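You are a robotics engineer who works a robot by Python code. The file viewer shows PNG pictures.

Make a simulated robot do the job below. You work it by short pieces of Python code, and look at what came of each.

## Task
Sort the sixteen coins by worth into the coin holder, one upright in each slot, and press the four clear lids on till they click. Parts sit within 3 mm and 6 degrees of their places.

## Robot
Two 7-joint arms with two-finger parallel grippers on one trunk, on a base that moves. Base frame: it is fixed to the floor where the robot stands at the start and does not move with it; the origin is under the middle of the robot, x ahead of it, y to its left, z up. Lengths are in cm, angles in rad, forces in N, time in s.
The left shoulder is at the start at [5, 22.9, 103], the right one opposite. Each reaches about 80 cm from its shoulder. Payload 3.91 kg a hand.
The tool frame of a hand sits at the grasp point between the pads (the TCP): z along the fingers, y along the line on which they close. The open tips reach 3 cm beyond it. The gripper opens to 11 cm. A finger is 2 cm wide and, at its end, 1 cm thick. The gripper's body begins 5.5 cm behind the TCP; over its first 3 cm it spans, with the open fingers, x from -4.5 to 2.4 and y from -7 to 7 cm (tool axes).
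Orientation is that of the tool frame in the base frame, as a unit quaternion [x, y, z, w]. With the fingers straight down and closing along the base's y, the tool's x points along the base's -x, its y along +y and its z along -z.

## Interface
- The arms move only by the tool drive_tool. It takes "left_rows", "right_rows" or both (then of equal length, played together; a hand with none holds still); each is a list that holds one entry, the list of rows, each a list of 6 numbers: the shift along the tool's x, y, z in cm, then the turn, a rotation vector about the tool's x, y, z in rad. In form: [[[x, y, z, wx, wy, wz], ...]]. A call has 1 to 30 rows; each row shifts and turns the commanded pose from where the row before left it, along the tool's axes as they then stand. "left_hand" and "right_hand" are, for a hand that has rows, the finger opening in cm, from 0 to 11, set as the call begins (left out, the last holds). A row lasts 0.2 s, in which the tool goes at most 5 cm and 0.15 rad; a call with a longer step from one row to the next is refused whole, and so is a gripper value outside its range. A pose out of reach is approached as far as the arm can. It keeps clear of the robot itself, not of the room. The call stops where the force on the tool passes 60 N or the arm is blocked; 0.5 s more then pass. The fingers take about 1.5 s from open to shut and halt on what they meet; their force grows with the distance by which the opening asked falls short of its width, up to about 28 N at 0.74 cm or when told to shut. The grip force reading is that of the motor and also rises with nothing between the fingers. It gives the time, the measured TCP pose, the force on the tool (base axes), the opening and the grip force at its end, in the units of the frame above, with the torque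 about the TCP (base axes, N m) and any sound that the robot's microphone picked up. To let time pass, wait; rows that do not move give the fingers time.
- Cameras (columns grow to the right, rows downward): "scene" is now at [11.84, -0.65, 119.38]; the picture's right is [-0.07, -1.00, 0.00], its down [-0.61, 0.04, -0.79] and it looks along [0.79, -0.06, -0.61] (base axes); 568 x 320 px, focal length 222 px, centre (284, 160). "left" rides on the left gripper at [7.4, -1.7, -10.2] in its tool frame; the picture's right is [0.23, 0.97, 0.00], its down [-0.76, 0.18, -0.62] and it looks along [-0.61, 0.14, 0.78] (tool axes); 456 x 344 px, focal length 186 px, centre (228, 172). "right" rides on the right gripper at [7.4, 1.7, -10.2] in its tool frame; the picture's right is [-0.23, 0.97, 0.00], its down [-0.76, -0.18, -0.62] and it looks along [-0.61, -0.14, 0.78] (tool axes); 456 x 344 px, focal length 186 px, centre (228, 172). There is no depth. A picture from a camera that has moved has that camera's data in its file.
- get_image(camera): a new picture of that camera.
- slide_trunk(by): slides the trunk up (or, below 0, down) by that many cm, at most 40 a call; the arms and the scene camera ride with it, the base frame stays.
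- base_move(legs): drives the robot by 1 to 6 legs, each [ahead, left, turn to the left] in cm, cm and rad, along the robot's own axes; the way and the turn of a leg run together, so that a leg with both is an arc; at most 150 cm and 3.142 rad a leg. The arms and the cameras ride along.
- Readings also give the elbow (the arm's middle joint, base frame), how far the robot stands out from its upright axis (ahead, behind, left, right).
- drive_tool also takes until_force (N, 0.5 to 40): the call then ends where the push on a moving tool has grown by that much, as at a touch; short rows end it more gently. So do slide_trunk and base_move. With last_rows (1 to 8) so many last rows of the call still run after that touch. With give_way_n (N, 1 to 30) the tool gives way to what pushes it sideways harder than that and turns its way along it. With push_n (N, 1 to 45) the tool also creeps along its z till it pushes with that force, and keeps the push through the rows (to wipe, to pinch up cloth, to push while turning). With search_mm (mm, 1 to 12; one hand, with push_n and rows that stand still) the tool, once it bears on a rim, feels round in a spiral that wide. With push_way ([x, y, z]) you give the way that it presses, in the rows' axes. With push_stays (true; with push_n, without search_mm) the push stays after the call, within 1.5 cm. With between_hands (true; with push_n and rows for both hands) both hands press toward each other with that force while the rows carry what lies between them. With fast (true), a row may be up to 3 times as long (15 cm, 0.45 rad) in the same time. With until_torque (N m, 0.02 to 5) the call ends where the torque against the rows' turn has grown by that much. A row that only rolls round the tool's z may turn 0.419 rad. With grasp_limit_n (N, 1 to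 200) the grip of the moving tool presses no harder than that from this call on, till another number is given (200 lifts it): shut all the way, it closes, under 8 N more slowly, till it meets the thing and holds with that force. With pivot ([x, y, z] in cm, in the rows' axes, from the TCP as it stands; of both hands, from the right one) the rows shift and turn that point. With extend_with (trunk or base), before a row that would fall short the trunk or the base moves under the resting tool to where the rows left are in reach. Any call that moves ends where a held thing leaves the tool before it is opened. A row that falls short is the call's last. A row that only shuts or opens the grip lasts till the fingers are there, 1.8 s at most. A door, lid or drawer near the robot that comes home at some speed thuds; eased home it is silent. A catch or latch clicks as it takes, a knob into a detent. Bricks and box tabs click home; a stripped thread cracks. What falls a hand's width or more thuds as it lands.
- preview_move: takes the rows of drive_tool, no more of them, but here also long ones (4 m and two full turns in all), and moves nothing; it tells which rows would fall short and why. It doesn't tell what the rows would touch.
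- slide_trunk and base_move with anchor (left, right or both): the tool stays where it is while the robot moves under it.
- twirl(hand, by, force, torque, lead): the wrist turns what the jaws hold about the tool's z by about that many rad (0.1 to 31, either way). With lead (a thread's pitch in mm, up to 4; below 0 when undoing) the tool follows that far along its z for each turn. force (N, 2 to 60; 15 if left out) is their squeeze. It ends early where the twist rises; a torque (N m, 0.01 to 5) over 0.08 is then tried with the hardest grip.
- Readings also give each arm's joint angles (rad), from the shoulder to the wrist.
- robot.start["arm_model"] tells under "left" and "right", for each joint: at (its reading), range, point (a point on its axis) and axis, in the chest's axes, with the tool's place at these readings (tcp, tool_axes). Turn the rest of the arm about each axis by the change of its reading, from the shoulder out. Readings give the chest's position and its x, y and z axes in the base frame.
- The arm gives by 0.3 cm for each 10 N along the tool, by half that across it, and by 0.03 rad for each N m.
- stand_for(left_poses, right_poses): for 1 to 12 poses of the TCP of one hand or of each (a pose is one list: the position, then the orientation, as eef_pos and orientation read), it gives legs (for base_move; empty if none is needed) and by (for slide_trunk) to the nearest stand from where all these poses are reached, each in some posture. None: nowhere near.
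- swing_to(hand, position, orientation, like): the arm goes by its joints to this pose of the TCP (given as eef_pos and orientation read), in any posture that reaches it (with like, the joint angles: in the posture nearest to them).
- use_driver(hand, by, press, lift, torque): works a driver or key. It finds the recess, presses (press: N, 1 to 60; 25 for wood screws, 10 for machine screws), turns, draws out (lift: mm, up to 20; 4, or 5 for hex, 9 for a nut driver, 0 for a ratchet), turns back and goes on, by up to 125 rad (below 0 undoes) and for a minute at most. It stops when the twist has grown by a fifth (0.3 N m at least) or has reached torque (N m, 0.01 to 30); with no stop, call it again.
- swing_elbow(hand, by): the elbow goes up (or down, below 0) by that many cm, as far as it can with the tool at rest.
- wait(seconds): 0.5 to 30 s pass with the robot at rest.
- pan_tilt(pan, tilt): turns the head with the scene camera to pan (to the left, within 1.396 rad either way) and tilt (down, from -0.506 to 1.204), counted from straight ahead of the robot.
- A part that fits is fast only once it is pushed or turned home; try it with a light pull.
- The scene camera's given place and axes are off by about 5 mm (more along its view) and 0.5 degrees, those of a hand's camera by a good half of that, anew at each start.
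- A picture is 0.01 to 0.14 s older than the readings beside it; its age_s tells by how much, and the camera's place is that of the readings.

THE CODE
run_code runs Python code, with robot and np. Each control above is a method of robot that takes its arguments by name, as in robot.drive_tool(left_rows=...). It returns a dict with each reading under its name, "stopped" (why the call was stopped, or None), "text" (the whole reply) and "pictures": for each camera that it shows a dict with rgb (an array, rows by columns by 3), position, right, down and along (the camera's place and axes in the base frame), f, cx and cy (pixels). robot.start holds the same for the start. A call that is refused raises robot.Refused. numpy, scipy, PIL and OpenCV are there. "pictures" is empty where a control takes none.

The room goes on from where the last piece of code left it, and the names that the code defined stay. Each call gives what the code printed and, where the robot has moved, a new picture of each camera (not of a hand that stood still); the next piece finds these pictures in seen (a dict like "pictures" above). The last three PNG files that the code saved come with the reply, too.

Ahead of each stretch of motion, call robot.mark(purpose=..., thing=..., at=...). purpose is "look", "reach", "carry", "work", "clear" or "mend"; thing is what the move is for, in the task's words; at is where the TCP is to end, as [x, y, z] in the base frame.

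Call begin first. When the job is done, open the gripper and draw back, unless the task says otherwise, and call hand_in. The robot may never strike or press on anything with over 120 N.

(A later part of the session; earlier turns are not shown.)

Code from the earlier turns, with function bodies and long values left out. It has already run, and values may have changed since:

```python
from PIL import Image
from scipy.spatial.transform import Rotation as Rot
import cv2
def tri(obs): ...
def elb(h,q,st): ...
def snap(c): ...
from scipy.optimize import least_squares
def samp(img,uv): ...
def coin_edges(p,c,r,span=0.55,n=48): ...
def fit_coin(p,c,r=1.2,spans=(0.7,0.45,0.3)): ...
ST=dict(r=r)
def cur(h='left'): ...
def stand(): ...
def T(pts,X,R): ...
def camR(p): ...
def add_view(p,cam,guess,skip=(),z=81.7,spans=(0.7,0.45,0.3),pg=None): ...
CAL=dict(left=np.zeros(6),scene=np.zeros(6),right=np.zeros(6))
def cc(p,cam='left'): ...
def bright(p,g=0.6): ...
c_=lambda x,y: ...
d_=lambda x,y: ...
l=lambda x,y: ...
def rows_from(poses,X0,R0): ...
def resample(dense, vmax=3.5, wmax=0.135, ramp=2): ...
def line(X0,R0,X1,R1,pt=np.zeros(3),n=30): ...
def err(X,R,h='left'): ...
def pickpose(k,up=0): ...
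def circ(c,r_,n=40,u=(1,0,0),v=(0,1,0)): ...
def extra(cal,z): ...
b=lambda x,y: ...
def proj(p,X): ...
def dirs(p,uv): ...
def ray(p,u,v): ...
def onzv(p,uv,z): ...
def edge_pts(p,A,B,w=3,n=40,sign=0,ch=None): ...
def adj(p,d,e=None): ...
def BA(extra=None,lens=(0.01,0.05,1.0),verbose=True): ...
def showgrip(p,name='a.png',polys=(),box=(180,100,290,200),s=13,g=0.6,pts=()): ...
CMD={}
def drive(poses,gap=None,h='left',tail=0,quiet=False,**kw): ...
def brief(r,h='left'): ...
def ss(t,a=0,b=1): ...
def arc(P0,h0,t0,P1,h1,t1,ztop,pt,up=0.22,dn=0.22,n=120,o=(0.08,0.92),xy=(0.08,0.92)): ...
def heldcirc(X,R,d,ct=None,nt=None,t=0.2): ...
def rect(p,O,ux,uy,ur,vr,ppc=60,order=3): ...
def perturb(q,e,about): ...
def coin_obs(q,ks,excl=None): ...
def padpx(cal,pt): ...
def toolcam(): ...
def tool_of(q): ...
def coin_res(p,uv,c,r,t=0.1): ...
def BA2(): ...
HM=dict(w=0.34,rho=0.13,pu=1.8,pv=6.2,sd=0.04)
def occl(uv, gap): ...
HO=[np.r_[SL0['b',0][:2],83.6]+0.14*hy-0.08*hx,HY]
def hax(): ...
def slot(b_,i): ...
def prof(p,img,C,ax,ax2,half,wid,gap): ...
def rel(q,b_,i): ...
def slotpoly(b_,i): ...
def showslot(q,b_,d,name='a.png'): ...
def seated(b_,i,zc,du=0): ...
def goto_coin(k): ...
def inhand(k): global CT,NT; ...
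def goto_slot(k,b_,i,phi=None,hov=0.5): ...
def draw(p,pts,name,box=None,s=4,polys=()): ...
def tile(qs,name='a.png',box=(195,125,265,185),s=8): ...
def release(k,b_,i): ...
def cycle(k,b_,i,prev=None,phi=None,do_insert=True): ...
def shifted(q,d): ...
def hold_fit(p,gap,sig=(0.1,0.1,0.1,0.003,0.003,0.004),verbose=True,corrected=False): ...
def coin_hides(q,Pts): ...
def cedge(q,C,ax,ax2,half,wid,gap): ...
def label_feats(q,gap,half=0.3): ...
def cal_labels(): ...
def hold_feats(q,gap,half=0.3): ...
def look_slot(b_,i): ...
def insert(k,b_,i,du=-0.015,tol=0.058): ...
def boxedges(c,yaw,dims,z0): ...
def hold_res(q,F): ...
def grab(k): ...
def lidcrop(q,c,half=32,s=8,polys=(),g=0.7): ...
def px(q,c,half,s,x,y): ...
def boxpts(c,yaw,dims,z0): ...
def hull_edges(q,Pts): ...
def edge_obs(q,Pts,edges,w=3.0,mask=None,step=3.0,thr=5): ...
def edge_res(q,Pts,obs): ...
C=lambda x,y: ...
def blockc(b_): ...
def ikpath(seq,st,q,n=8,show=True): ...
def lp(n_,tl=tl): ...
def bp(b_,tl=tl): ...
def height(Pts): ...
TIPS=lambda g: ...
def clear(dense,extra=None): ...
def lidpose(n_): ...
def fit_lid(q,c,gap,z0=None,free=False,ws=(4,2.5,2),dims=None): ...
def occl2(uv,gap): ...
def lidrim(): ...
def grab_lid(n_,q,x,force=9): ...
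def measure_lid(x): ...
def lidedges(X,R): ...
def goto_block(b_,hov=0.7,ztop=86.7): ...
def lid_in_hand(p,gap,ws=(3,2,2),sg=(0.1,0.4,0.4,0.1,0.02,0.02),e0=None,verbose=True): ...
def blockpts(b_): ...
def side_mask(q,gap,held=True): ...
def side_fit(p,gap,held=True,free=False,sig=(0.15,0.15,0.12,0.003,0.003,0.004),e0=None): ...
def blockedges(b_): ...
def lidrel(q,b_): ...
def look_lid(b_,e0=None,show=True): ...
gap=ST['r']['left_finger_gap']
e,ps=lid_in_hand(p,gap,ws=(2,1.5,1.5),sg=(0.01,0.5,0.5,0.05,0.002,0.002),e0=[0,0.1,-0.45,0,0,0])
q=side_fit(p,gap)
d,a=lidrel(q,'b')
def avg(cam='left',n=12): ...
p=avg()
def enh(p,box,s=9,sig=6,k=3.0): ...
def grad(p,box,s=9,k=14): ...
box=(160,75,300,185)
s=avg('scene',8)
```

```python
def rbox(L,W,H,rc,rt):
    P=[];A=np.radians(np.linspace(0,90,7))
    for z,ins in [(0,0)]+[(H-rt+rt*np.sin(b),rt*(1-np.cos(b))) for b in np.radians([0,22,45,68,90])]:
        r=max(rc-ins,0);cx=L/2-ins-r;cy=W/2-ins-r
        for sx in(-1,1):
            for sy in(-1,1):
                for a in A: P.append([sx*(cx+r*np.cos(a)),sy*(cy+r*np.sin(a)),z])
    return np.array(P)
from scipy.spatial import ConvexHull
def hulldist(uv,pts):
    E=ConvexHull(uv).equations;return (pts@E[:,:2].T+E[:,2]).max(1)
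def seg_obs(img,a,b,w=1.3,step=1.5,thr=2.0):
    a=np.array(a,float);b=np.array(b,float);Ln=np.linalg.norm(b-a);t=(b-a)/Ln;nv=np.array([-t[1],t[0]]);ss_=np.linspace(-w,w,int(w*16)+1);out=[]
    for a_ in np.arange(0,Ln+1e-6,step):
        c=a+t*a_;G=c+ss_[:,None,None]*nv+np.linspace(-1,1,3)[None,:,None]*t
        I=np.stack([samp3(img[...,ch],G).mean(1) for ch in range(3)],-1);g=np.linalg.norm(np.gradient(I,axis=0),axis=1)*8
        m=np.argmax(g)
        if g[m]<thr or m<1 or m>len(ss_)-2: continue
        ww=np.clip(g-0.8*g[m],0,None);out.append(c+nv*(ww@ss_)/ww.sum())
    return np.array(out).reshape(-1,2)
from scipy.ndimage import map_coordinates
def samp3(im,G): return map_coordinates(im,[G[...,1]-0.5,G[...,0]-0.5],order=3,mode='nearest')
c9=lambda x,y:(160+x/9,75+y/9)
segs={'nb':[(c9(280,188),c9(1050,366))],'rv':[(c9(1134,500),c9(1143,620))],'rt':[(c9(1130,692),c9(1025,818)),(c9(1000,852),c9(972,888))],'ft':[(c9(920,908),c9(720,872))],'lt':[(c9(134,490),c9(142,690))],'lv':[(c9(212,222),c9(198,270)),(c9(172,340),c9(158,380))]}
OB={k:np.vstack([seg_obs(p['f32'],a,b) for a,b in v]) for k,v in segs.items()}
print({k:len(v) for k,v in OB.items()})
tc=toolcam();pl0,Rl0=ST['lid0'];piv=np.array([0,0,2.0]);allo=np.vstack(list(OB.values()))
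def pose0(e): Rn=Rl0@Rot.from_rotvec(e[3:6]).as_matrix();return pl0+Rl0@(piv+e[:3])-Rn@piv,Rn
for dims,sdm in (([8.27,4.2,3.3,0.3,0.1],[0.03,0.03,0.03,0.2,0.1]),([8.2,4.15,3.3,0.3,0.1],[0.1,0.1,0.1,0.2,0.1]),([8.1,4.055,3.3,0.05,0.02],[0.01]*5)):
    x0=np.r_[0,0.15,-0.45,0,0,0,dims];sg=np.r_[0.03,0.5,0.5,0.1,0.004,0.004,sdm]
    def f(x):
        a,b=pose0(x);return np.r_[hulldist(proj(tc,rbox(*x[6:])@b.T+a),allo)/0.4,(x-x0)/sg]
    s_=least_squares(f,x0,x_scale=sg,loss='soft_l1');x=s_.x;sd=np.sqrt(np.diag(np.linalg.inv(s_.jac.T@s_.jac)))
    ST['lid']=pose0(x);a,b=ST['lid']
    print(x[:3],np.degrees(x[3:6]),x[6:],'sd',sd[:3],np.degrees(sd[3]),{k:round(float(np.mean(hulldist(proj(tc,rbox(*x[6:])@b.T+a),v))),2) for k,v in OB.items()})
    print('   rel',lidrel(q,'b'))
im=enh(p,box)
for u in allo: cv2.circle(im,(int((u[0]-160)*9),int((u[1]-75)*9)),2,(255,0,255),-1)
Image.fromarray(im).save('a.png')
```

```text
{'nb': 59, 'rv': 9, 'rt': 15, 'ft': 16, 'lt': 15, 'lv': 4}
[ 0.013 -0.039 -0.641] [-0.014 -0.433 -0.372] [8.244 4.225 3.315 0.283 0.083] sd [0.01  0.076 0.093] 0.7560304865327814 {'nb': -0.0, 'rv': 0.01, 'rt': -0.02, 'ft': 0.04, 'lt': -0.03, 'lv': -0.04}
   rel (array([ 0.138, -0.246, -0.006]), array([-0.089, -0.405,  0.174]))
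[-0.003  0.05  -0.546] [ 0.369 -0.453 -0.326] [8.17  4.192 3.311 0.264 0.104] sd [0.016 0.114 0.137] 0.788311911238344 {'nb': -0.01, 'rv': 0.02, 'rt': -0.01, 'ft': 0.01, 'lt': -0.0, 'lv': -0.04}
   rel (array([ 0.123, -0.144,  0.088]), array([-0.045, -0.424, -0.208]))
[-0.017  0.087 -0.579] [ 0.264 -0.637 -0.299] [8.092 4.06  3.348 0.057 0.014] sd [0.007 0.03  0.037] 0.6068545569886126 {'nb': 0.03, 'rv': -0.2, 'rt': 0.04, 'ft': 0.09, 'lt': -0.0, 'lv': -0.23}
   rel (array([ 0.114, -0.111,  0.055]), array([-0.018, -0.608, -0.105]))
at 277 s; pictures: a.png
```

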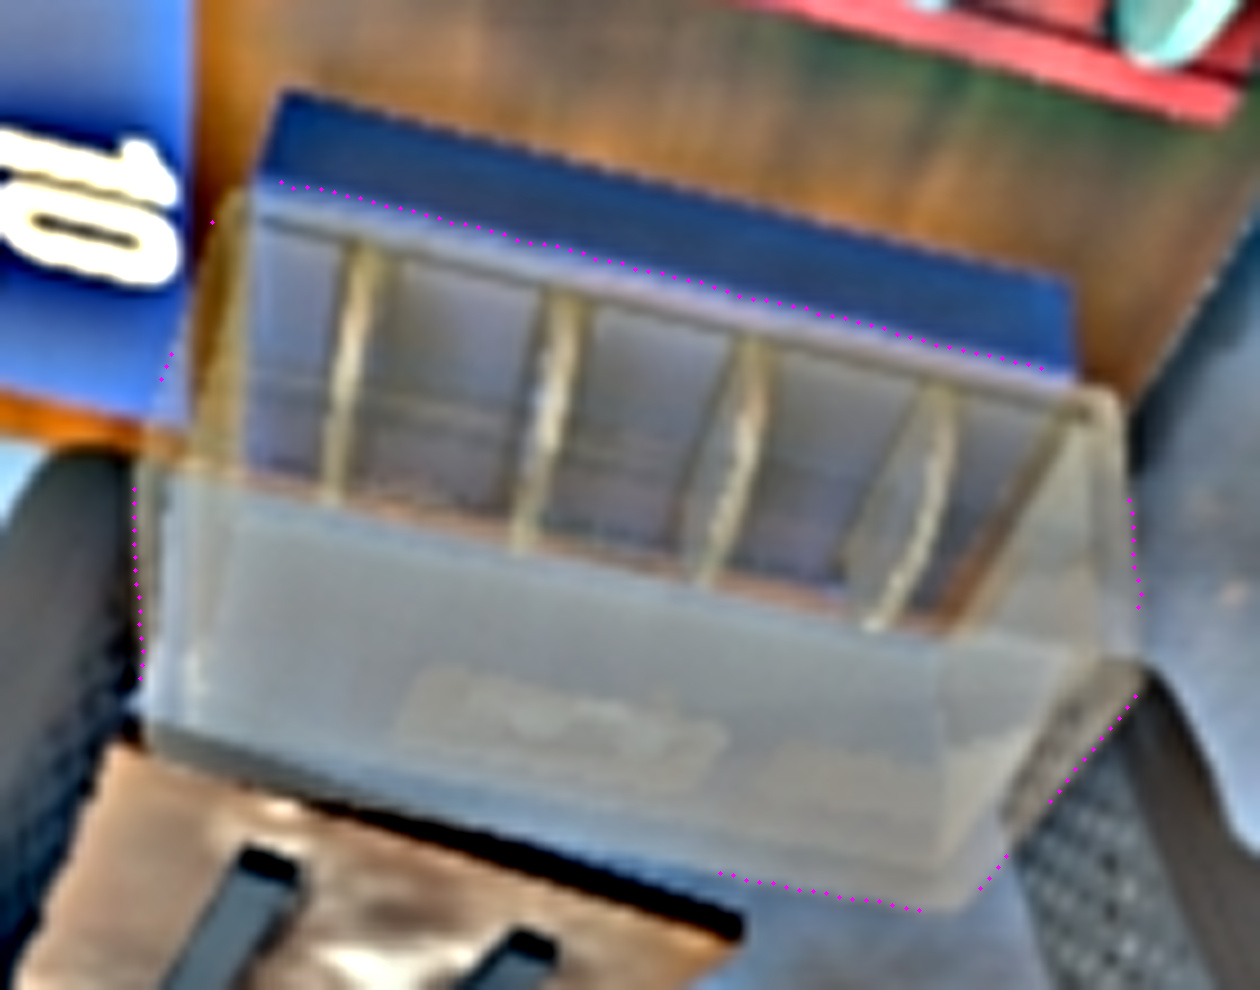

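```python
print(ST['r']['left_force'],CAL.keys())
s=avg('scene',16);qs=cc(s,'scene');qs['f32']=s['f32']
# local alignment of the scene camera on the bare blocks
e=np.zeros(6);about=slot('b',0)
for w in(2.5,1.5,1.5):
    qq=perturb(qs,e,about)
    EO={b_:edge_obs(qq,blockpts(b_),hull_edges(qq,blockpts(b_)),w,step=1.5,thr=6) for b_ in 'brgy'}
    uvb=proj(qq,blockpts('b'));ymin=np.sort(uvb[:,1])[-4]
    EO['b']=[o for o in EO['b'] if o[2][1]>ymin]
    def f(x):
        q_=perturb(qs,x,about);rs=np.concatenate([edge_res(q_,blockpts(b_),o)/0.4 for b_,o in EO.items()]);return np.r_[np.sign(rs)*np.sqrt(2*np.log1p(rs**2/2)),x/np.array([.4,.4,.4,.003,.003,.003])]
    e=least_squares(f,e,x_scale=[.4,.4,.4,.003,.003,.003]).x
print(e,{k:len(v) for k,v in EO.items()})
qq=perturb(qs,e,about);qq['f32']=s['f32']
ux,uy=hax();bx=(215,120,265,168)
def lidat(b_,d,dims=(8.27,4.2,3.3,0.3,0.1)):
    return rbox(*dims)@Rot.from_euler('z',HO[1]).as_matrix().T+slot(b_,0)+ux*(HM['ub']+d[0])+uy*d[1]+[0,0,d[2]]
ims=[]
for d in ([0.138,-0.246,0],[0.05,0.05,0.25],None):
    im=enh(qq,bx,13,8,1.5).copy()
    if d is not None:
      for Pts,col in ((lidat('b',d),(0,255,255)),(blockpts('b'),(255,0,255)),(blockpts('r'),(255,255,0))):
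        uv=proj(qq,Pts);uv=uv[ConvexHull(uv).vertices];cv2.polylines(im,[np.round((uv-bx[:2])*13*16-8).astype(np.int32)],True,col,1,cv2.LINE_AA,4)
    ims.append(im)
Image.fromarray(np.vstack([np.hstack(ims[:2]),np.hstack([ims[2],grad(qq,bx,13,9)])])).save('a.png')
```

```text
[0.4, 0.1, -0.8] dict_keys(['left', 'scene', 'right'])
[ 0.041  0.087  0.041 -0.002 -0.001 -0.001] {'b': 7, 'r': 29, 'g': 28, 'y': 28}
at 277 s; pictures: a.png
```

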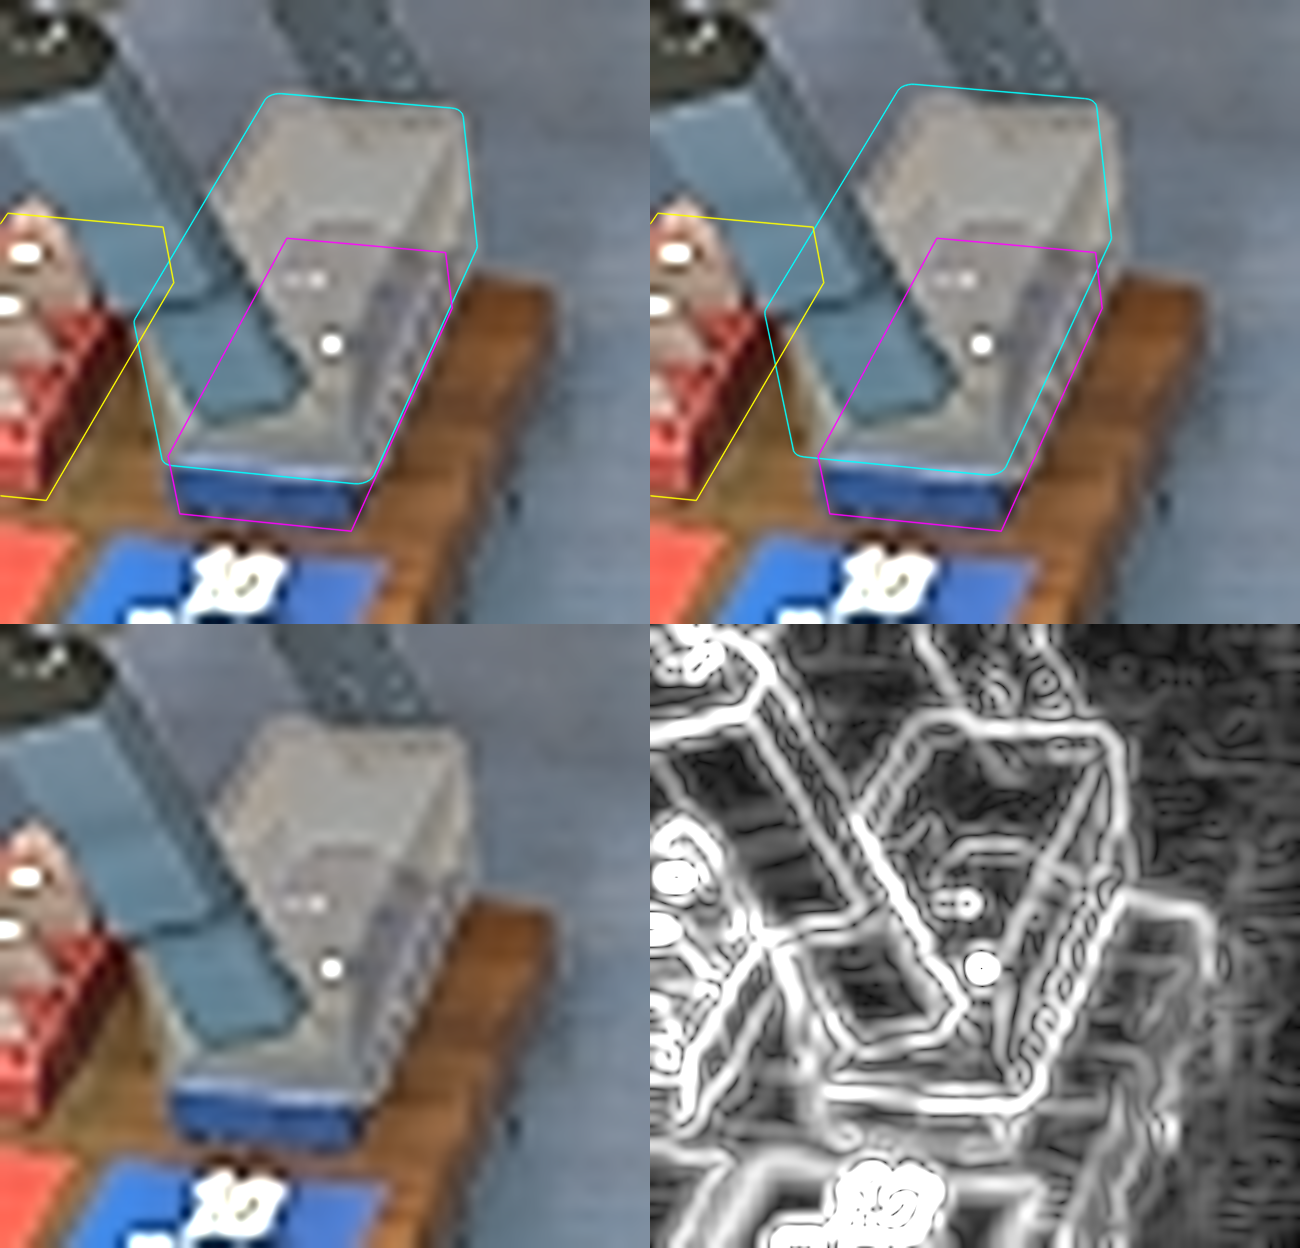

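```python
RD=np.array([8.27,4.22,3.31,0.29,0.09])
def hull_obs(q,Pts,w=1.5,mask=None,step=1.5,thr=2.0):
    uv=proj(q,Pts);V=uv[ConvexHull(uv).vertices];img=q['f32'] if 'f32' in q else q['rgb'].astype(float);out=[];ss_=np.linspace(-w,w,int(w*12)+1)
    for a,b in zip(V,np.roll(V,-1,0)):
        Ln=np.linalg.norm(b-a)
        if Ln<5: continue
        t=(b-a)/Ln;nv=np.array([-t[1],t[0]]);n=max(1,int((Ln-3)/step))
        c=a+t*np.linspace(1.5,Ln-1.5,n)[:,None];G=c[:,None,None,:]+ss_[None,:,None,None]*nv+np.linspace(-1,1,3)[None,None,:,None]*t
        I=np.stack([samp3(img[...,ch],G).mean(2) for ch in range(3)],-1);g=np.linalg.norm(np.gradient(I,axis=1),axis=2)/(ss_[1]-ss_[0])
        for k in range(n):
            if mask is not None and mask(G[k]).any(): continue
            gk=g[k];pk=[m for m in range(1,len(gk)-1) if gk[m]>=gk[m-1] and gk[m]>=gk[m+1] and gk[m]>thr]
            if not pk: continue
            m=max(pk,key=lambda m:gk[m]**0.5*np.exp(-0.5*(ss_[m]/(w*0.8))**2));d=(gk[m-1]-gk[m+1])/(2*(gk[m-1]-2*gk[m]+gk[m+1])-1e-9)
            out.append(c[k]+nv*(ss_[m]+d*(ss_[1]-ss_[0])))
    return np.array(out).reshape(-1,2)
def fingermask(q,X,R,gap,near_only=True):
    H,W=q['rgb'].shape[:2];m=np.zeros((H,W),np.uint8);g0=gap/2;sn=np.sign((q['position']-X)@R[:,1])
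    for sy in ([sn] if near_only else [-1,1]):
        for pts in([[x,sy*y,z] for x in(-1.05,1.05) for y in(g0,g0+1.2) for z in(3.05,-5)],[[x,sy*y,z] for x in(-1.05,1.05) for y in(g0,g0+1.8) for z in(0.9,-5)]):
            cv2.fillConvexPoly(m,cv2.convexHull(np.round(proj(q,T(np.array(pts),X,R))-0.5).astype(np.int32)),1)
    cv2.fillConvexPoly(m,cv2.convexHull(np.round(proj(q,T(np.array([[x,y,z] for x in(-4.5,2.4) for y in(-7,7) for z in(-5.5,-9)]),X,R))).astype(np.int32)),1)
    return lambda uv:m[np.clip(uv[...,1].astype(int),0,H-1),np.clip(uv[...,0].astype(int),0,W-1)]>0
def lidpts(b_,x,dims=None):
    ux,uy=hax();Rb=Rot.from_euler('z',HO[1]).as_matrix()
    return rbox(*(RD if dims is None else dims))@(Rb@Rot.from_rotvec(x[3:6]).as_matrix()).T+slot(b_,0)+ux*(HM['ub']+x[0])+uy*x[1]+[0,0,x[2]]
def joint_fit(b_,q,qq,gap,x0,sg=(0.1,0.3,0.3,0.05,0.005,0.005),free=False,ws=(1.5,1.2),held=True):
    X,R=tool_of(q);mk=fingermask(qq,X,R,gap);x0=np.r_[x0,RD];sg=np.r_[sg,[0.05,0.1,0.1,0.1,0.05] if free else [1e-4]*5];x=x0.copy()
    for w in ws:
        o1=hull_obs(q,lidpts(b_,x,x[6:]),w);o2=hull_obs(qq,lidpts(b_,x,x[6:]),w*0.8,mask=mk,step=1.0,thr=4)
        def f(x):
            Pts=lidpts(b_,x,x[6:]);rs=np.r_[hulldist(proj(q,Pts),o1)/0.3,hulldist(proj(qq,Pts),o2)/0.25]
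            return np.r_[np.sign(rs)*np.sqrt(2*np.log1p(rs**2/2)),(x-x0)/sg]
        s_=least_squares(f,x,x_scale=sg);x=s_.x
    sd=np.sqrt(np.diag(np.linalg.inv(s_.jac.T@s_.jac)));Pts=lidpts(b_,x,x[6:])
    print('  joint u,v,z',x[:3],'roll,pitch,yaw',np.degrees(x[3:6]).round(2),'sd',sd[:3].round(3),'n',len(o1),len(o2),'mad',np.median(np.abs(hulldist(proj(q,Pts),o1))).round(2),np.median(np.abs(hulldist(proj(qq,Pts),o2))).round(2),x[6:] if free else '')
    return x,o1,o2
def show_fit(b_,q,qq,x,o1=(),o2=(),name='a.png'):
    ims=[]
    for c_,o,hw,s_ in((q,o1,(70,55),6),(qq,o2,(28,27.5),12)):
        Pts=lidpts(b_,x,x[6:] if len(x)>6 else None);m=proj(c_,Pts.mean(0)).round().astype(int);bx=(m[0]-hw[0],m[1]-int(hw[1]),m[0]+hw[0],m[1]-int(hw[1])+int(2*hw[1]))
        im=enh(c_,bx,s_,8,1.6).copy();raw=im.copy()
        for P_,col in((Pts,(0,255,255)),(blockpts(b_),(255,255,0))):
            uv=proj(c_,P_);uv=uv[ConvexHull(uv).vertices];cv2.polylines(im,[np.round((uv-bx[:2])*s_*16-8).astype(np.int32)],True,col,1,cv2.LINE_AA,4)
        for u in o: cv2.circle(im,(int((u[0]-bx[0])*s_),int((u[1]-bx[1])*s_)),2,(255,0,255),-1)
        ims.append(np.vstack([im,raw]))
    Image.fromarray(np.hstack(ims)).save(name)
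q['f32']=p['f32']
x,o1,o2=joint_fit('b',q,qq,gap,[0.13,-0.25,0,0,0,0],free=True)
x,o1,o2=joint_fit('b',q,qq,gap,[0.13,-0.25,0,0,0,0])
show_fit('b',q,qq,x,o1,o2)
print('tool',tool_of(q)[0],CMD['left'][0],cur()[0])
```

```text
joint u,v,z [ 0.133 -0.277 -0.02 ] roll,pitch,yaw [ 0.03 -0.22 -0.16] sd [0.006 0.013 0.023] n 182 52 mad 0.13 0.12 [8.255 4.289 3.323 0.289 0.088]
  joint u,v,z [ 0.136 -0.287 -0.013] roll,pitch,yaw [-1.45 -0.22 -0.3 ] sd [0.005 0.011 0.007] n 182 52 mad 0.15 0.2 
tool [ 81.655 -14.382  88.609] [ 81.603 -14.349  88.684] [ 81.67 -14.34  88.53]
at 277 s; pictures: a.png
```

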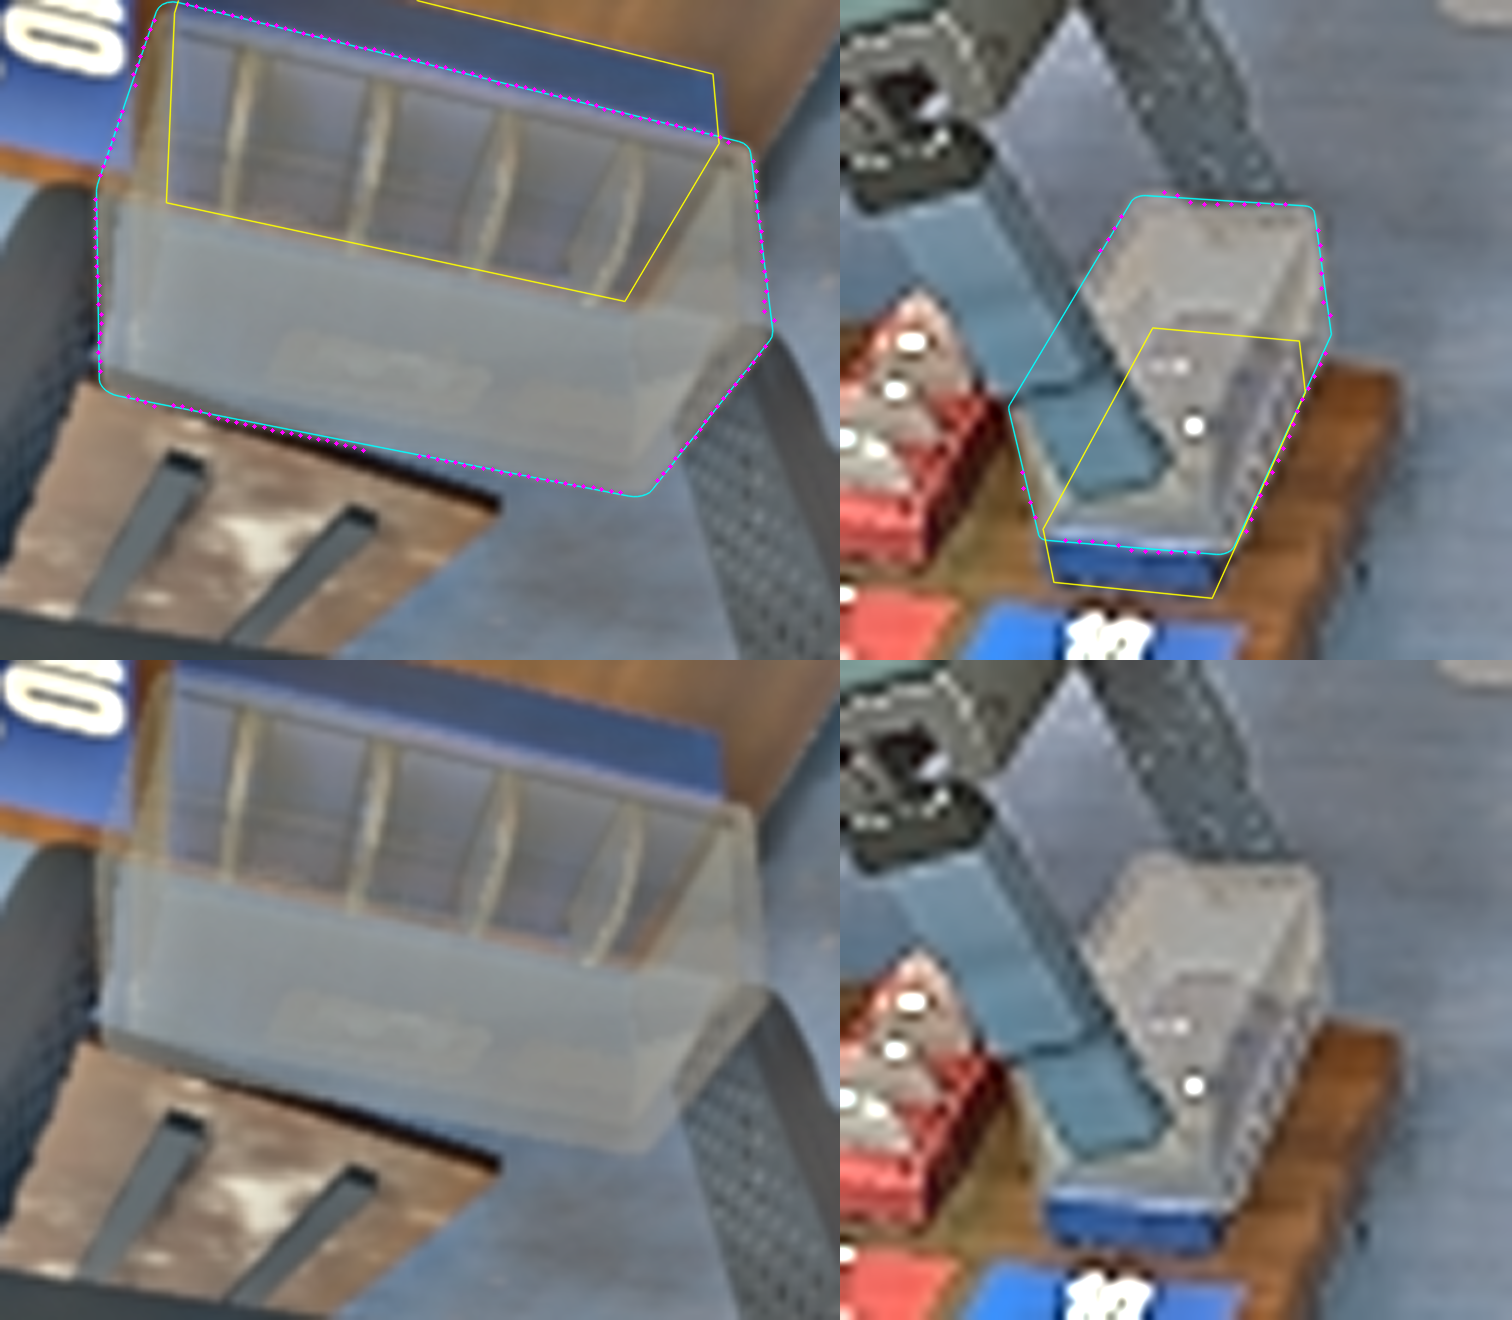

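```python
RD=np.array([8.26,4.28,3.32,0.29,0.09]);LD=RD[:3].copy()
def set_lid(b_,q,x):
    X,R=tool_of(q);ux,uy=hax();Rw=Rot.from_euler('z',HO[1]).as_matrix()@Rot.from_rotvec(x[3:6]).as_matrix()
    ST['lid']=(R.T@(slot(b_,0)+ux*(HM['ub']+x[0])+uy*x[1]+[0,0,x[2]]-X),R.T@Rw)
def pred_x(b_,q):
    X,R=tool_of(q);pl,Rl=ST['lid'];ux,uy=hax();d=X+R@pl-(slot(b_,0)+ux*HM['ub']);A=Rot.from_euler('z',-HO[1]).as_matrix()@R@Rl
    if A[0,0]<0: A=A@np.diag([-1,-1,1])
    return np.r_[d@ux,d@uy,d[2],Rot.from_matrix(A).as_rotvec()]
x,o1,o2=joint_fit('b',q,qq,gap,[0.13,-0.27,0,0,0,0]);set_lid('b',q,x);print(ST['lid'][0])
ST['es']=e.copy()
def look2(b_,dx=None,show=True,n=8,sg=(0.1,0.3,0.3,0.03,0.005,0.005),ws=(1.5,1.2)):
    p=avg('left',n);s=avg('scene',n);gap=ST['r']['left_finger_gap']
    q=side_fit(p,gap);q['f32']=p['f32'];qq=perturb(cc(s,'scene'),ST['es'],slot('b',0));qq['f32']=s['f32']
    x0=pred_x(b_,q)+(0 if dx is None else np.array(dx));print('  predicted',x0[:3])
    x,o1,o2=joint_fit(b_,q,qq,gap,x0,sg=sg,ws=ws);set_lid(b_,q,x);ST['l2']=(q,qq,x)
    print('  lid in tool',ST['lid'][0],'tool-cmd',(tool_of(q)[0]-CMD['left'][0]).round(2))
    if show: show_fit(b_,q,qq,x,o1,o2)
    return x
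robot.mark(purpose="carry",thing="clear lid onto the blue block",at=(CMD['left'][0]+[0,0,-1.4]).tolist())
Xc,Rc=CMD['left'];d=-x[0]*ux-x[1]*uy+np.array([0,0,0.04])
r=drive([(Xc+d*[0.5,0.5,1],Rc),(Xc+d,Rc)],tail=1)
x=look2('b')
```

```text
joint u,v,z [ 0.134 -0.282 -0.018] roll,pitch,yaw [-0.32 -0.19 -0.19] sd [0.005 0.01  0.006] n 184 52 mad 0.13 0.11 
[ 1.086 -0.019  4.985]
t 277.2 pos [81.46, -14.1, 88.63] F [0.2, 0.1, 0.3] gap 8.27 8.7 q [1.61, 0.9, -1.5, 1.44, 1.86, -1.46, -0.91] elb [53.85, 5.85, 103.28] chz 102.49
  side fit e [0.149 0.036 0.046] [ 0.03 -0.03 -0.04] sd [0.011 0.011 0.012] nF 18 {'b': 29, 'r': 99, 'g': 0} med 0.24 
  predicted [-0.028  0.025 -0.046]
  joint u,v,z [-0.032  0.055 -0.008] roll,pitch,yaw [2.62 0.05 0.38] sd [0.006 0.011 0.007] n 183 52 mad 0.14 0.16 
  lid in tool [ 1.101 -0.023  4.939] tool-cmd [ 0.02 -0.   -0.14]
at 277 s; pictures: scene, left, a.png
```

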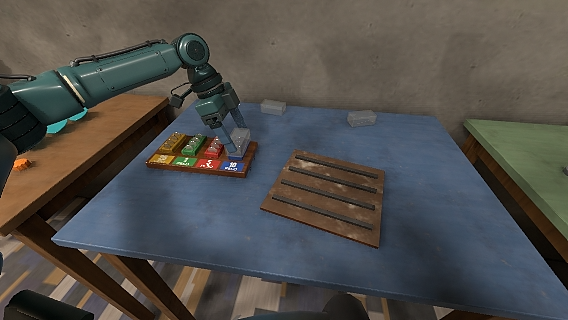

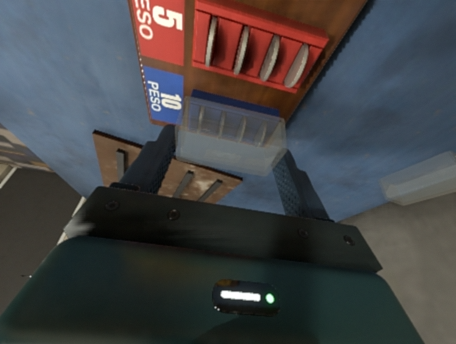

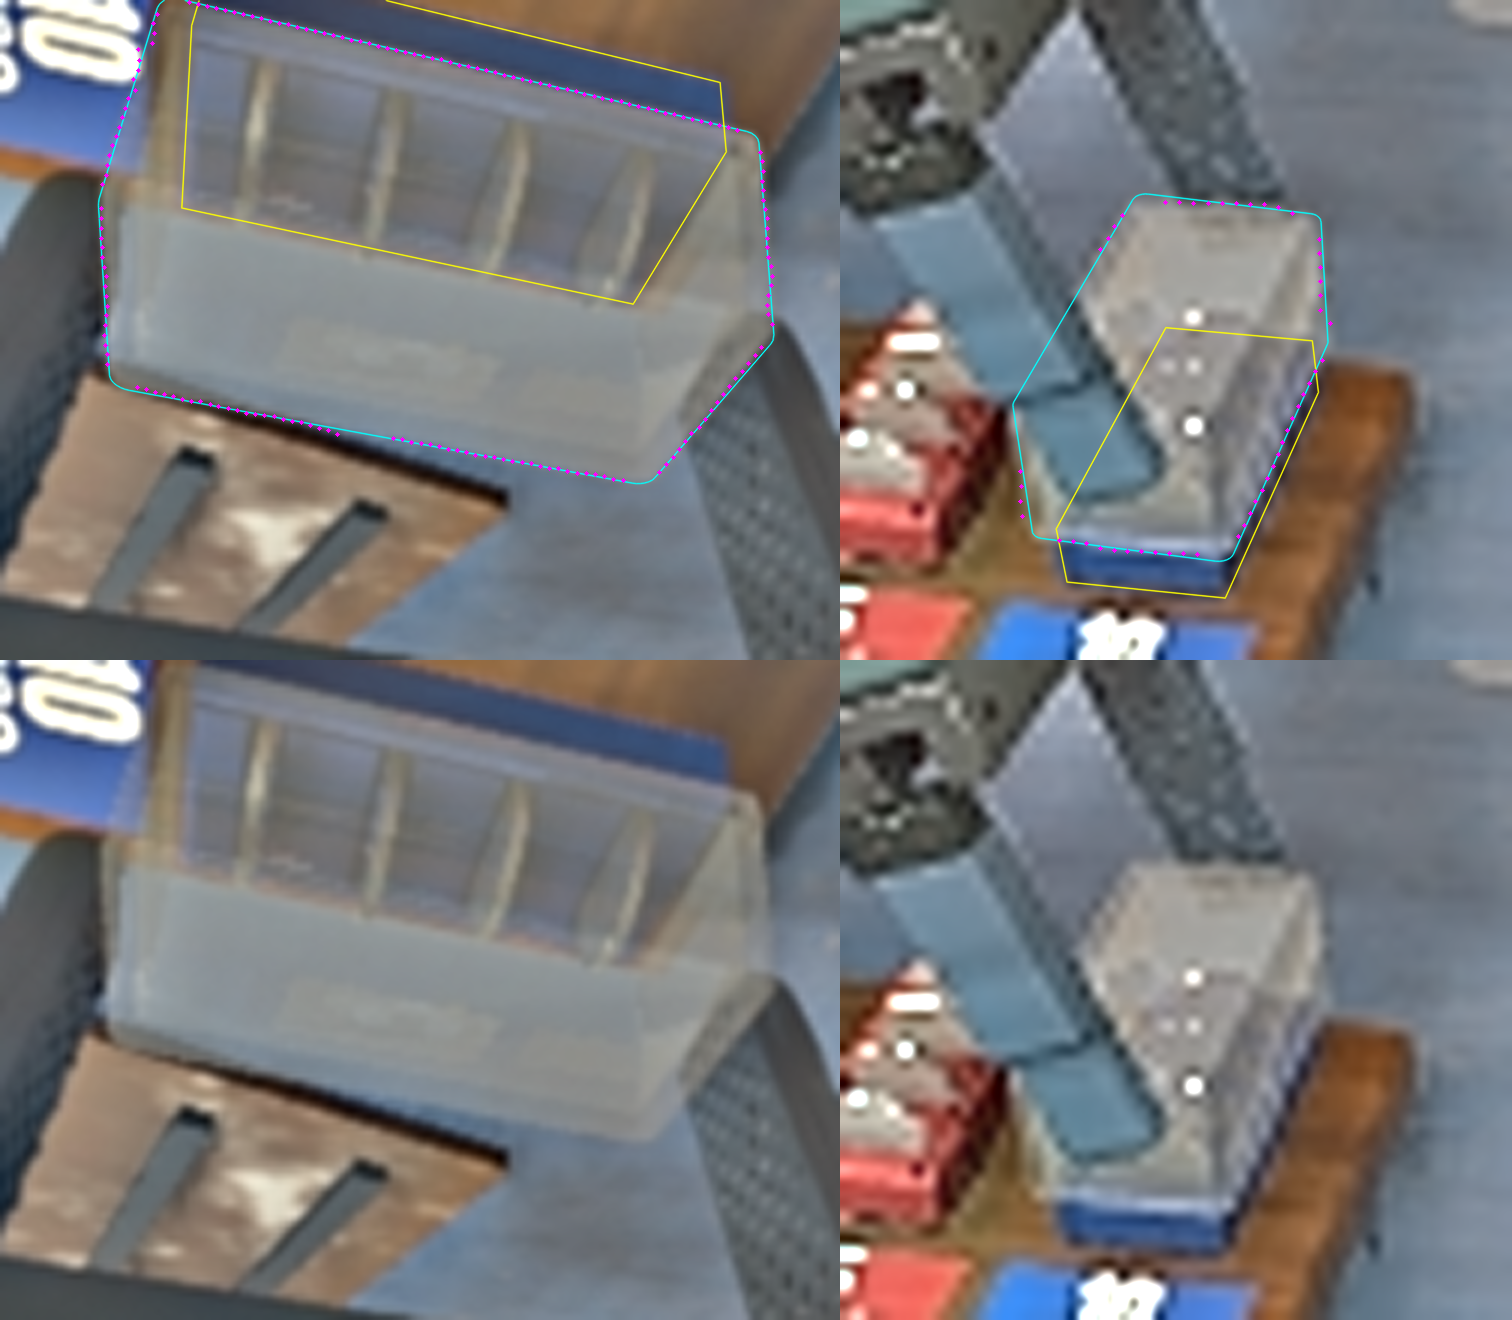

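```python
Xc,Rc=CMD['left'];d=0.02*ux-0.04*uy
zs=[0.08,0.2,0.35,0.55,0.8,1.05,1.25,1.4,1.5]
r=drive([(Xc+d+[0,0,-z],Rc) for z in zs],until_force=3)
print(r['stopped'],CMD['left'][0])
x=look2('b')
```

```text
t 279.6 pos [81.46, -14.18, 87.37] F [-0.6, 0.1, 0.5] gap 8.27 7.9 q [1.58, 0.9, -1.5, 1.44, 1.84, -1.44, -0.92] elb [53.97, 5.8, 102.82] chz 102.49
   ["stopped in row 9 (left hand): the force on the tool changed by as much as was asked; the commanded pose now lies on the row's line, as far along as the tool got"]
stopped in row 9 (left hand): the force on the tool changed by as much as was asked; the commanded pose now lies on the row's line, as far along as the tool got [ 81.462 -14.121  87.37 ]
  side fit e [ 0.006 -0.026  0.026] [ 0.08 -0.02 -0.08] sd [0.01  0.013 0.016] nF 17 {'b': 0, 'r': 115, 'g': 0} med 0.3 
  predicted [ 0.044  0.026 -1.257]
  joint u,v,z [ 0.052  0.02  -1.268] roll,pitch,yaw [2.93 0.03 0.63] sd [0.005 0.011 0.007] n 184 51 mad 0.1 0.15 
  lid in tool [ 1.098 -0.016  4.951] tool-cmd [ 0.07  0.01 -0.04]
at 280 s; pictures: scene, left, a.png
```

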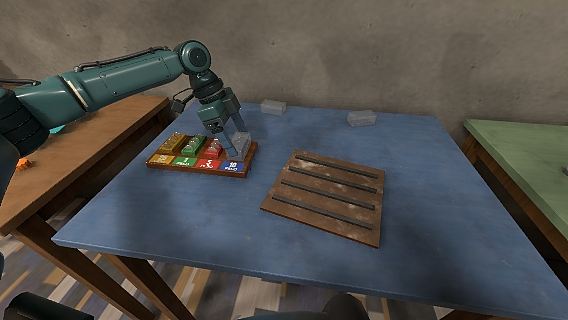

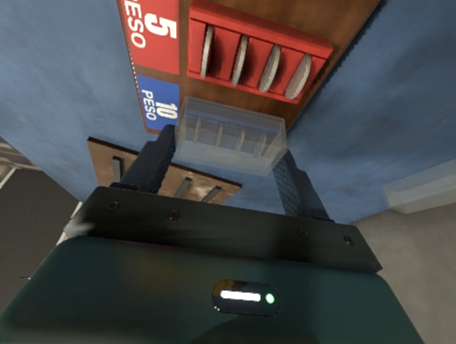

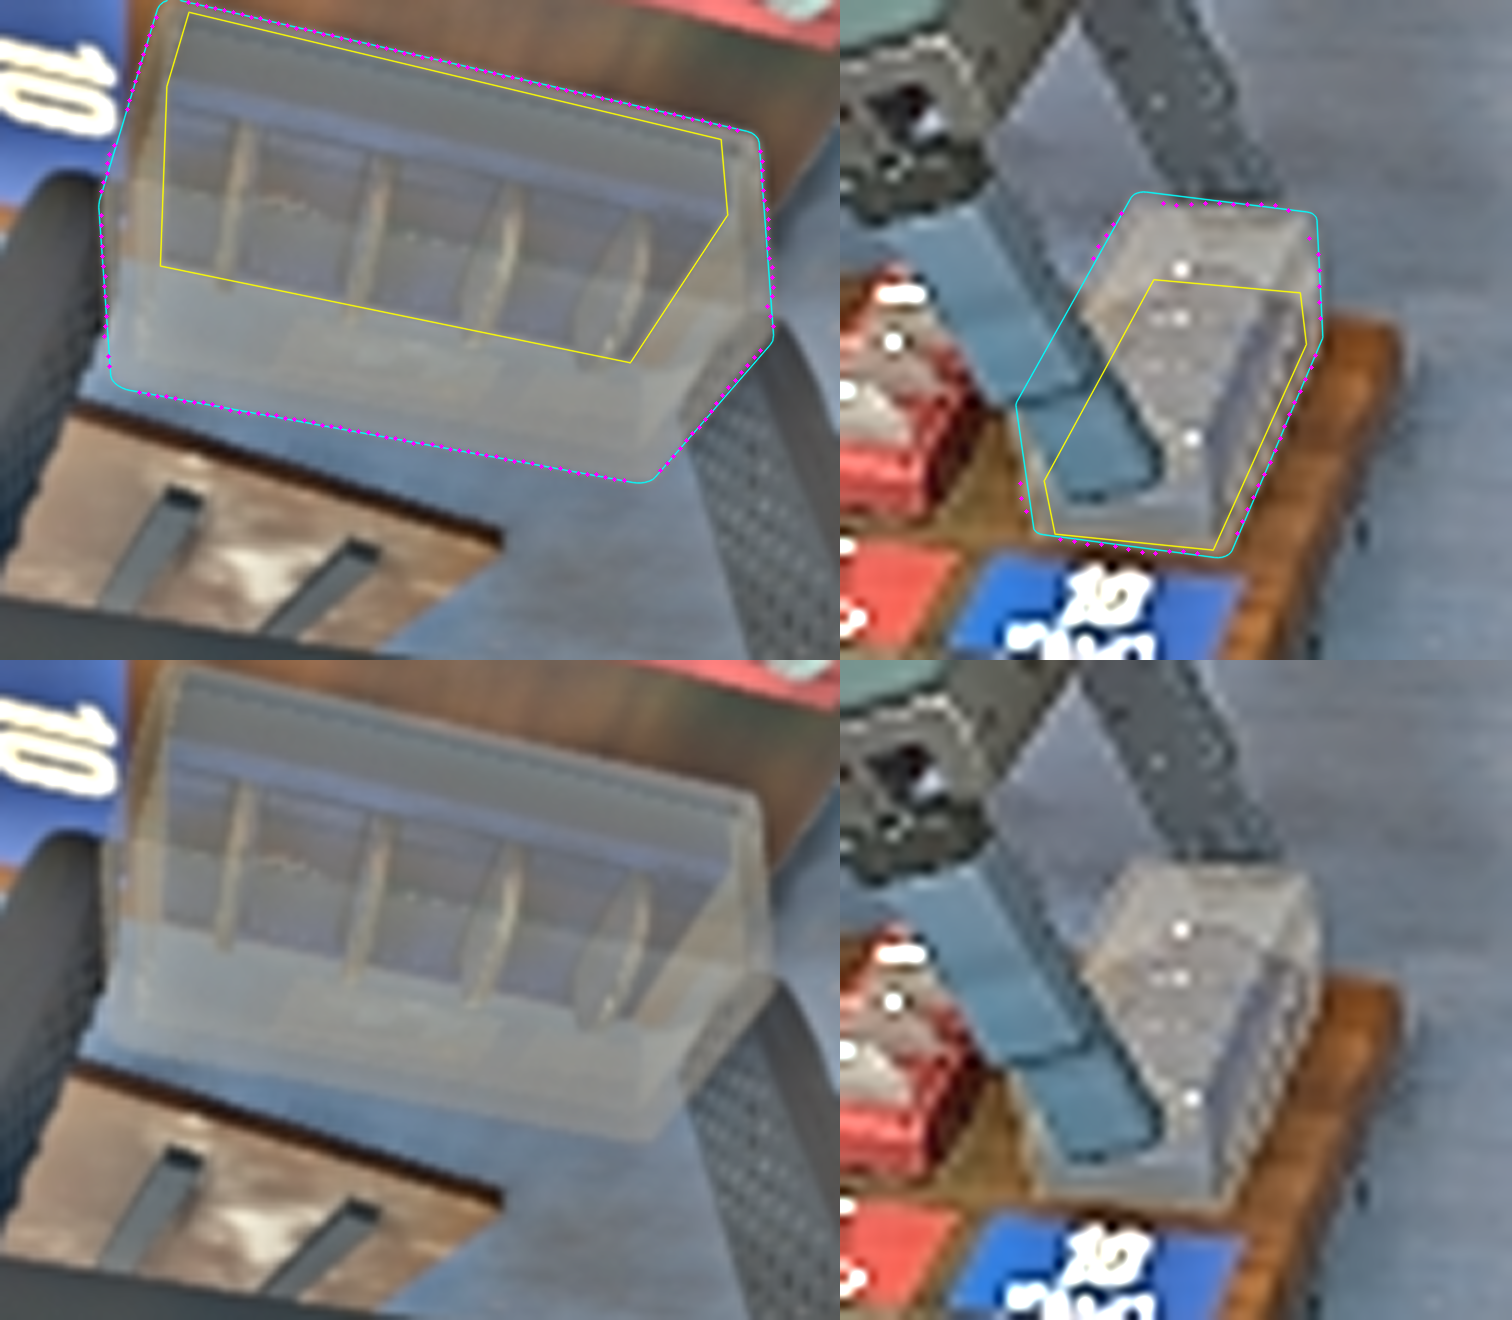

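```python
Xc,Rc=CMD['left'];pl,Rl=ST['lid'];pv=pl+Rl@[0,0,0.5];P0=Xc+Rc@pv
robot.mark(purpose="work",thing="press the clear lid on the blue block till it clicks",at=(Xc+[0,0,-0.4]).tolist())
poses=[]
for a_,z in zip((0.5,1,1,1,1,1),(0.07,0.17,0.3,0.45,0.6,0.75)):
    Rn=Rot.from_rotvec(-ux*np.radians(2.5)*a_).as_matrix()@Rc;poses.append((P0-0.03*ux+[0,0,-z]-Rn@pv,Rn))
r=drive(poses,until_force=22,tail=1)
print(r['text'])
x=look2('b',dx=None)
```

```text
t 281.2 pos [81.49, -13.99, 86.96] F [-0.1, -0.7, 9.0] gap 8.28 8.8 q [1.55, 0.92, -1.48, 1.44, 1.87, -1.41, -0.96] elb [53.55, 6.23, 102.3] chz 102.51
t: 281.2
left_eef_pos: [81.49, -13.99, 86.96]
left_orientation: [0.653, 0.731, -0.132, 0.149]
left_force: [-0.1, -0.7, 9.0]
left_moment: [-0.04, 0.04, -0.04]
left_finger_gap: 8.28
left_grasp_force: 8.8
left_joint angles: [1.553, 0.915, -1.482, 1.435, 1.874, -1.41, -0.96]
left_elbow: [53.55, 6.23, 102.3]
right_eef_pos: [59.4, -68.04, 109.42]
right_orientation: [-0.004, 1.0, 0.001, 0.001]
right_force: [-0.2, 0.5, 0.4]
right_moment: [-0.03, 0.02, -0.01]
right_finger_gap: 11.0
right_grasp_force: 0.0
right_joint angles: [-0.077, 2.222, 0.677, 1.977, -0.742, 1.733, -2.403]
right_elbow: [36.76, -87.08, 121.77]
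left joints allow a turn about the tool's z of: [1.92, -4.014]
trunk travel left (down, up): [-24.5, 25.8]
robot x, y, heading: [28.68, -39.91, 0.011]
stands out: [59.0, 29.5, 52.5, 54.3]
chest position: [28.39, -40.13, 102.51]
chest axes: [[1.0, 0.0076, 0.0009], [-0.0076, 1.0, 0.0004], [-0.0009, -0.0004, 1.0]]
head pan, tilt: [0.251, 0.698]
  side fit e [0.089 0.054 0.069] [ 0.15 -0.1  -0.04] sd [0.009 0.011 0.015] nF 17 {'b': 0, 'r': 113, 'g': 0} med 0.22 
  predicted [ 0.066 -0.049 -1.455]
  joint u,v,z [ 0.057  0.021 -1.311] roll,pitch,yaw [ 1.49 -0.12  0.2 ] sd [0.005 0.011 0.007] n 182 51 mad 0.12 0.12 
  lid in tool [ 1.107 -0.024  4.791] tool-cmd [ 0.1  -0.02  0.52]
at 281 s; pictures: scene, a.png
```

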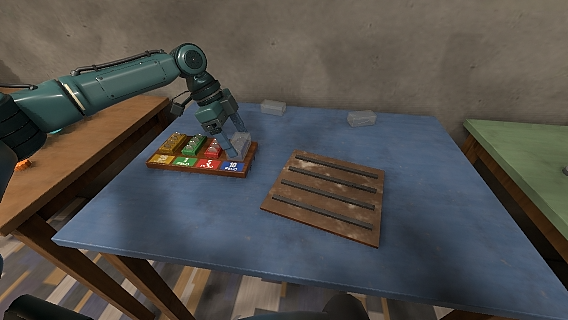

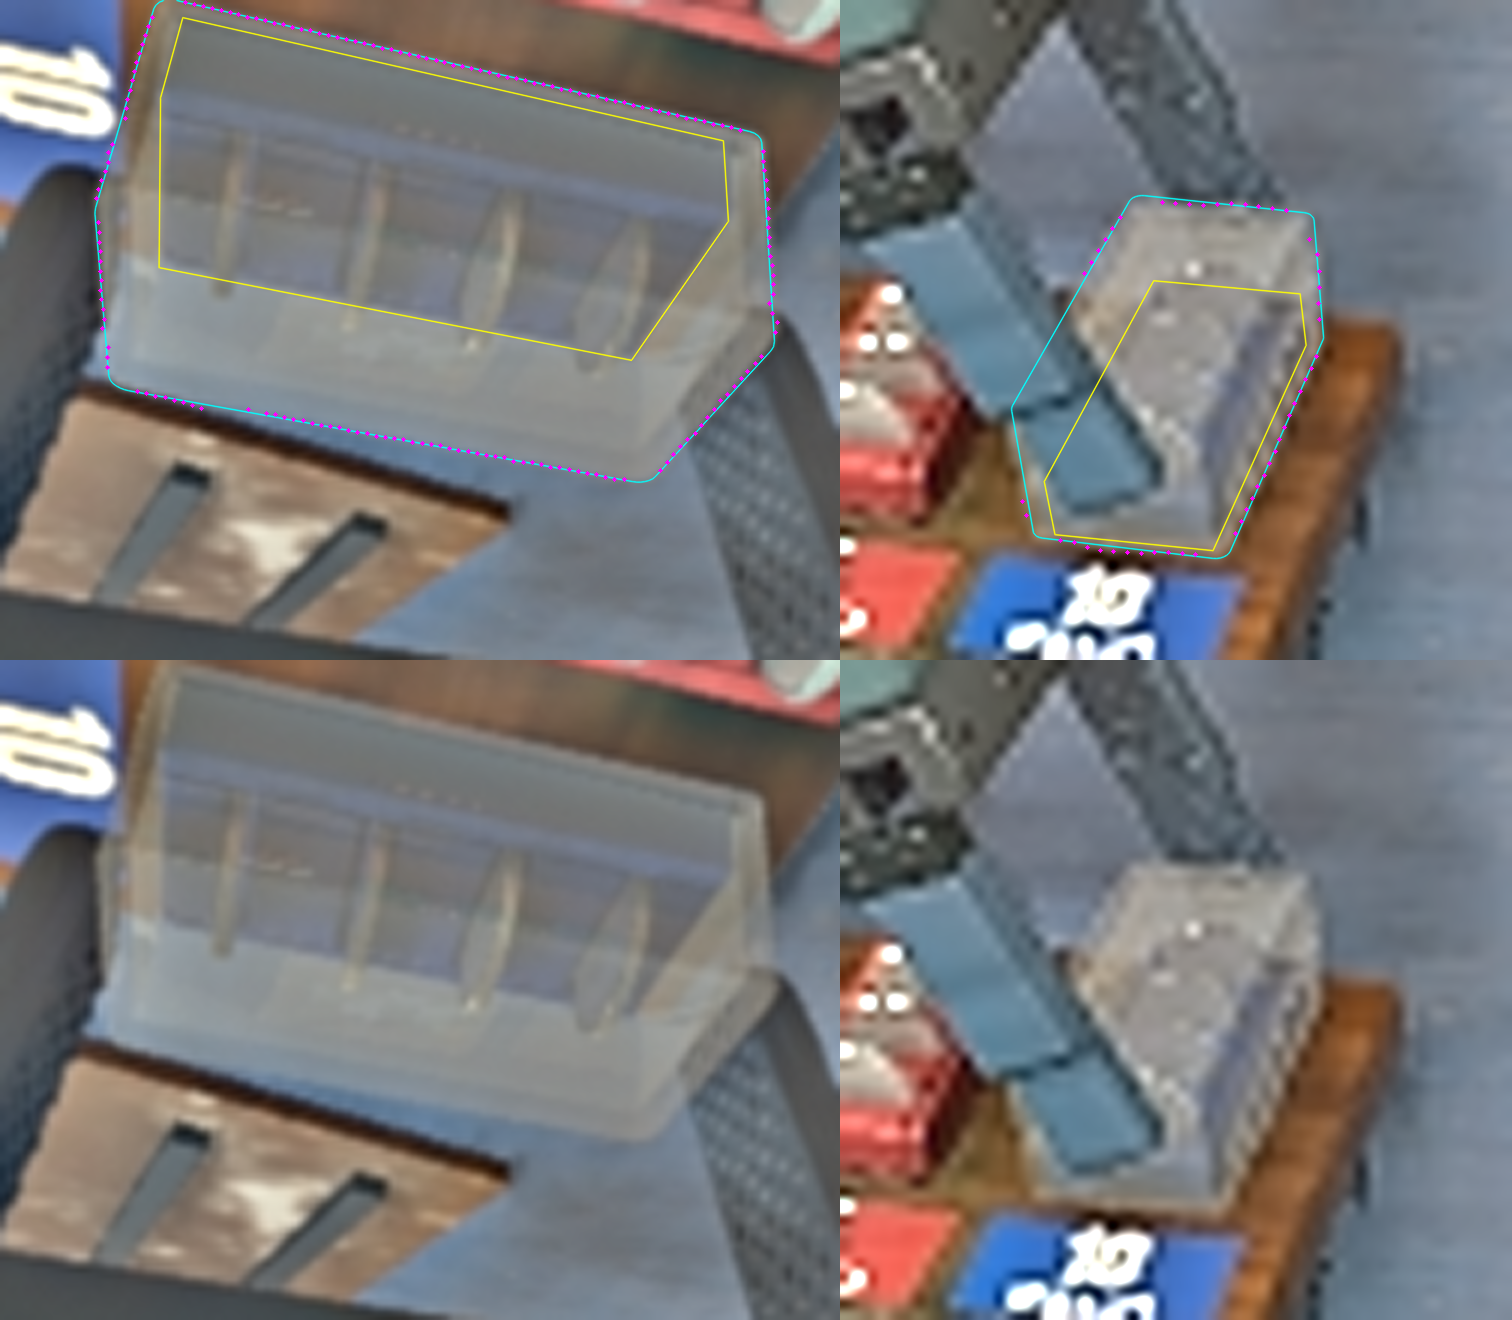

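```python
Xc,Rc=CMD['left']
r=drive([(Xc+[0,0,-z],Rc) for z in(0.0,0.08,0.2,0.32,0.44,0.56)],gap=0,grasp_limit_n=22,until_force=16,tail=1)
x=look2('b',dx=None)
```

```text
t 282.8 pos [81.44, -14.05, 87.03] F [-3.9, -0.5, 18.0] gap 8.24 21.4 q [1.55, 0.91, -1.48, 1.43, 1.87, -1.41, -0.96] elb [53.55, 6.23, 102.3] chz 102.47
   ['heard: snap']
  side fit e [ 0.085 -0.012  0.042] [ 0.18 -0.16  0.11] sd [0.009 0.011 0.015] nF 16 {'b': 0, 'r': 112, 'g': 0} med 0.26 
  predicted [ 0.022 -0.014 -1.404]
  joint u,v,z [ 0.02   0.025 -1.384] roll,pitch,yaw [ 2.54 -0.1   0.42] sd [0.005 0.01  0.007] n 184 52 mad 0.13 0.15 
  lid in tool [ 1.136 -0.027  4.757] tool-cmd [ 0.07 -0.06  0.99]
at 283 s; pictures: scene, a.png
```

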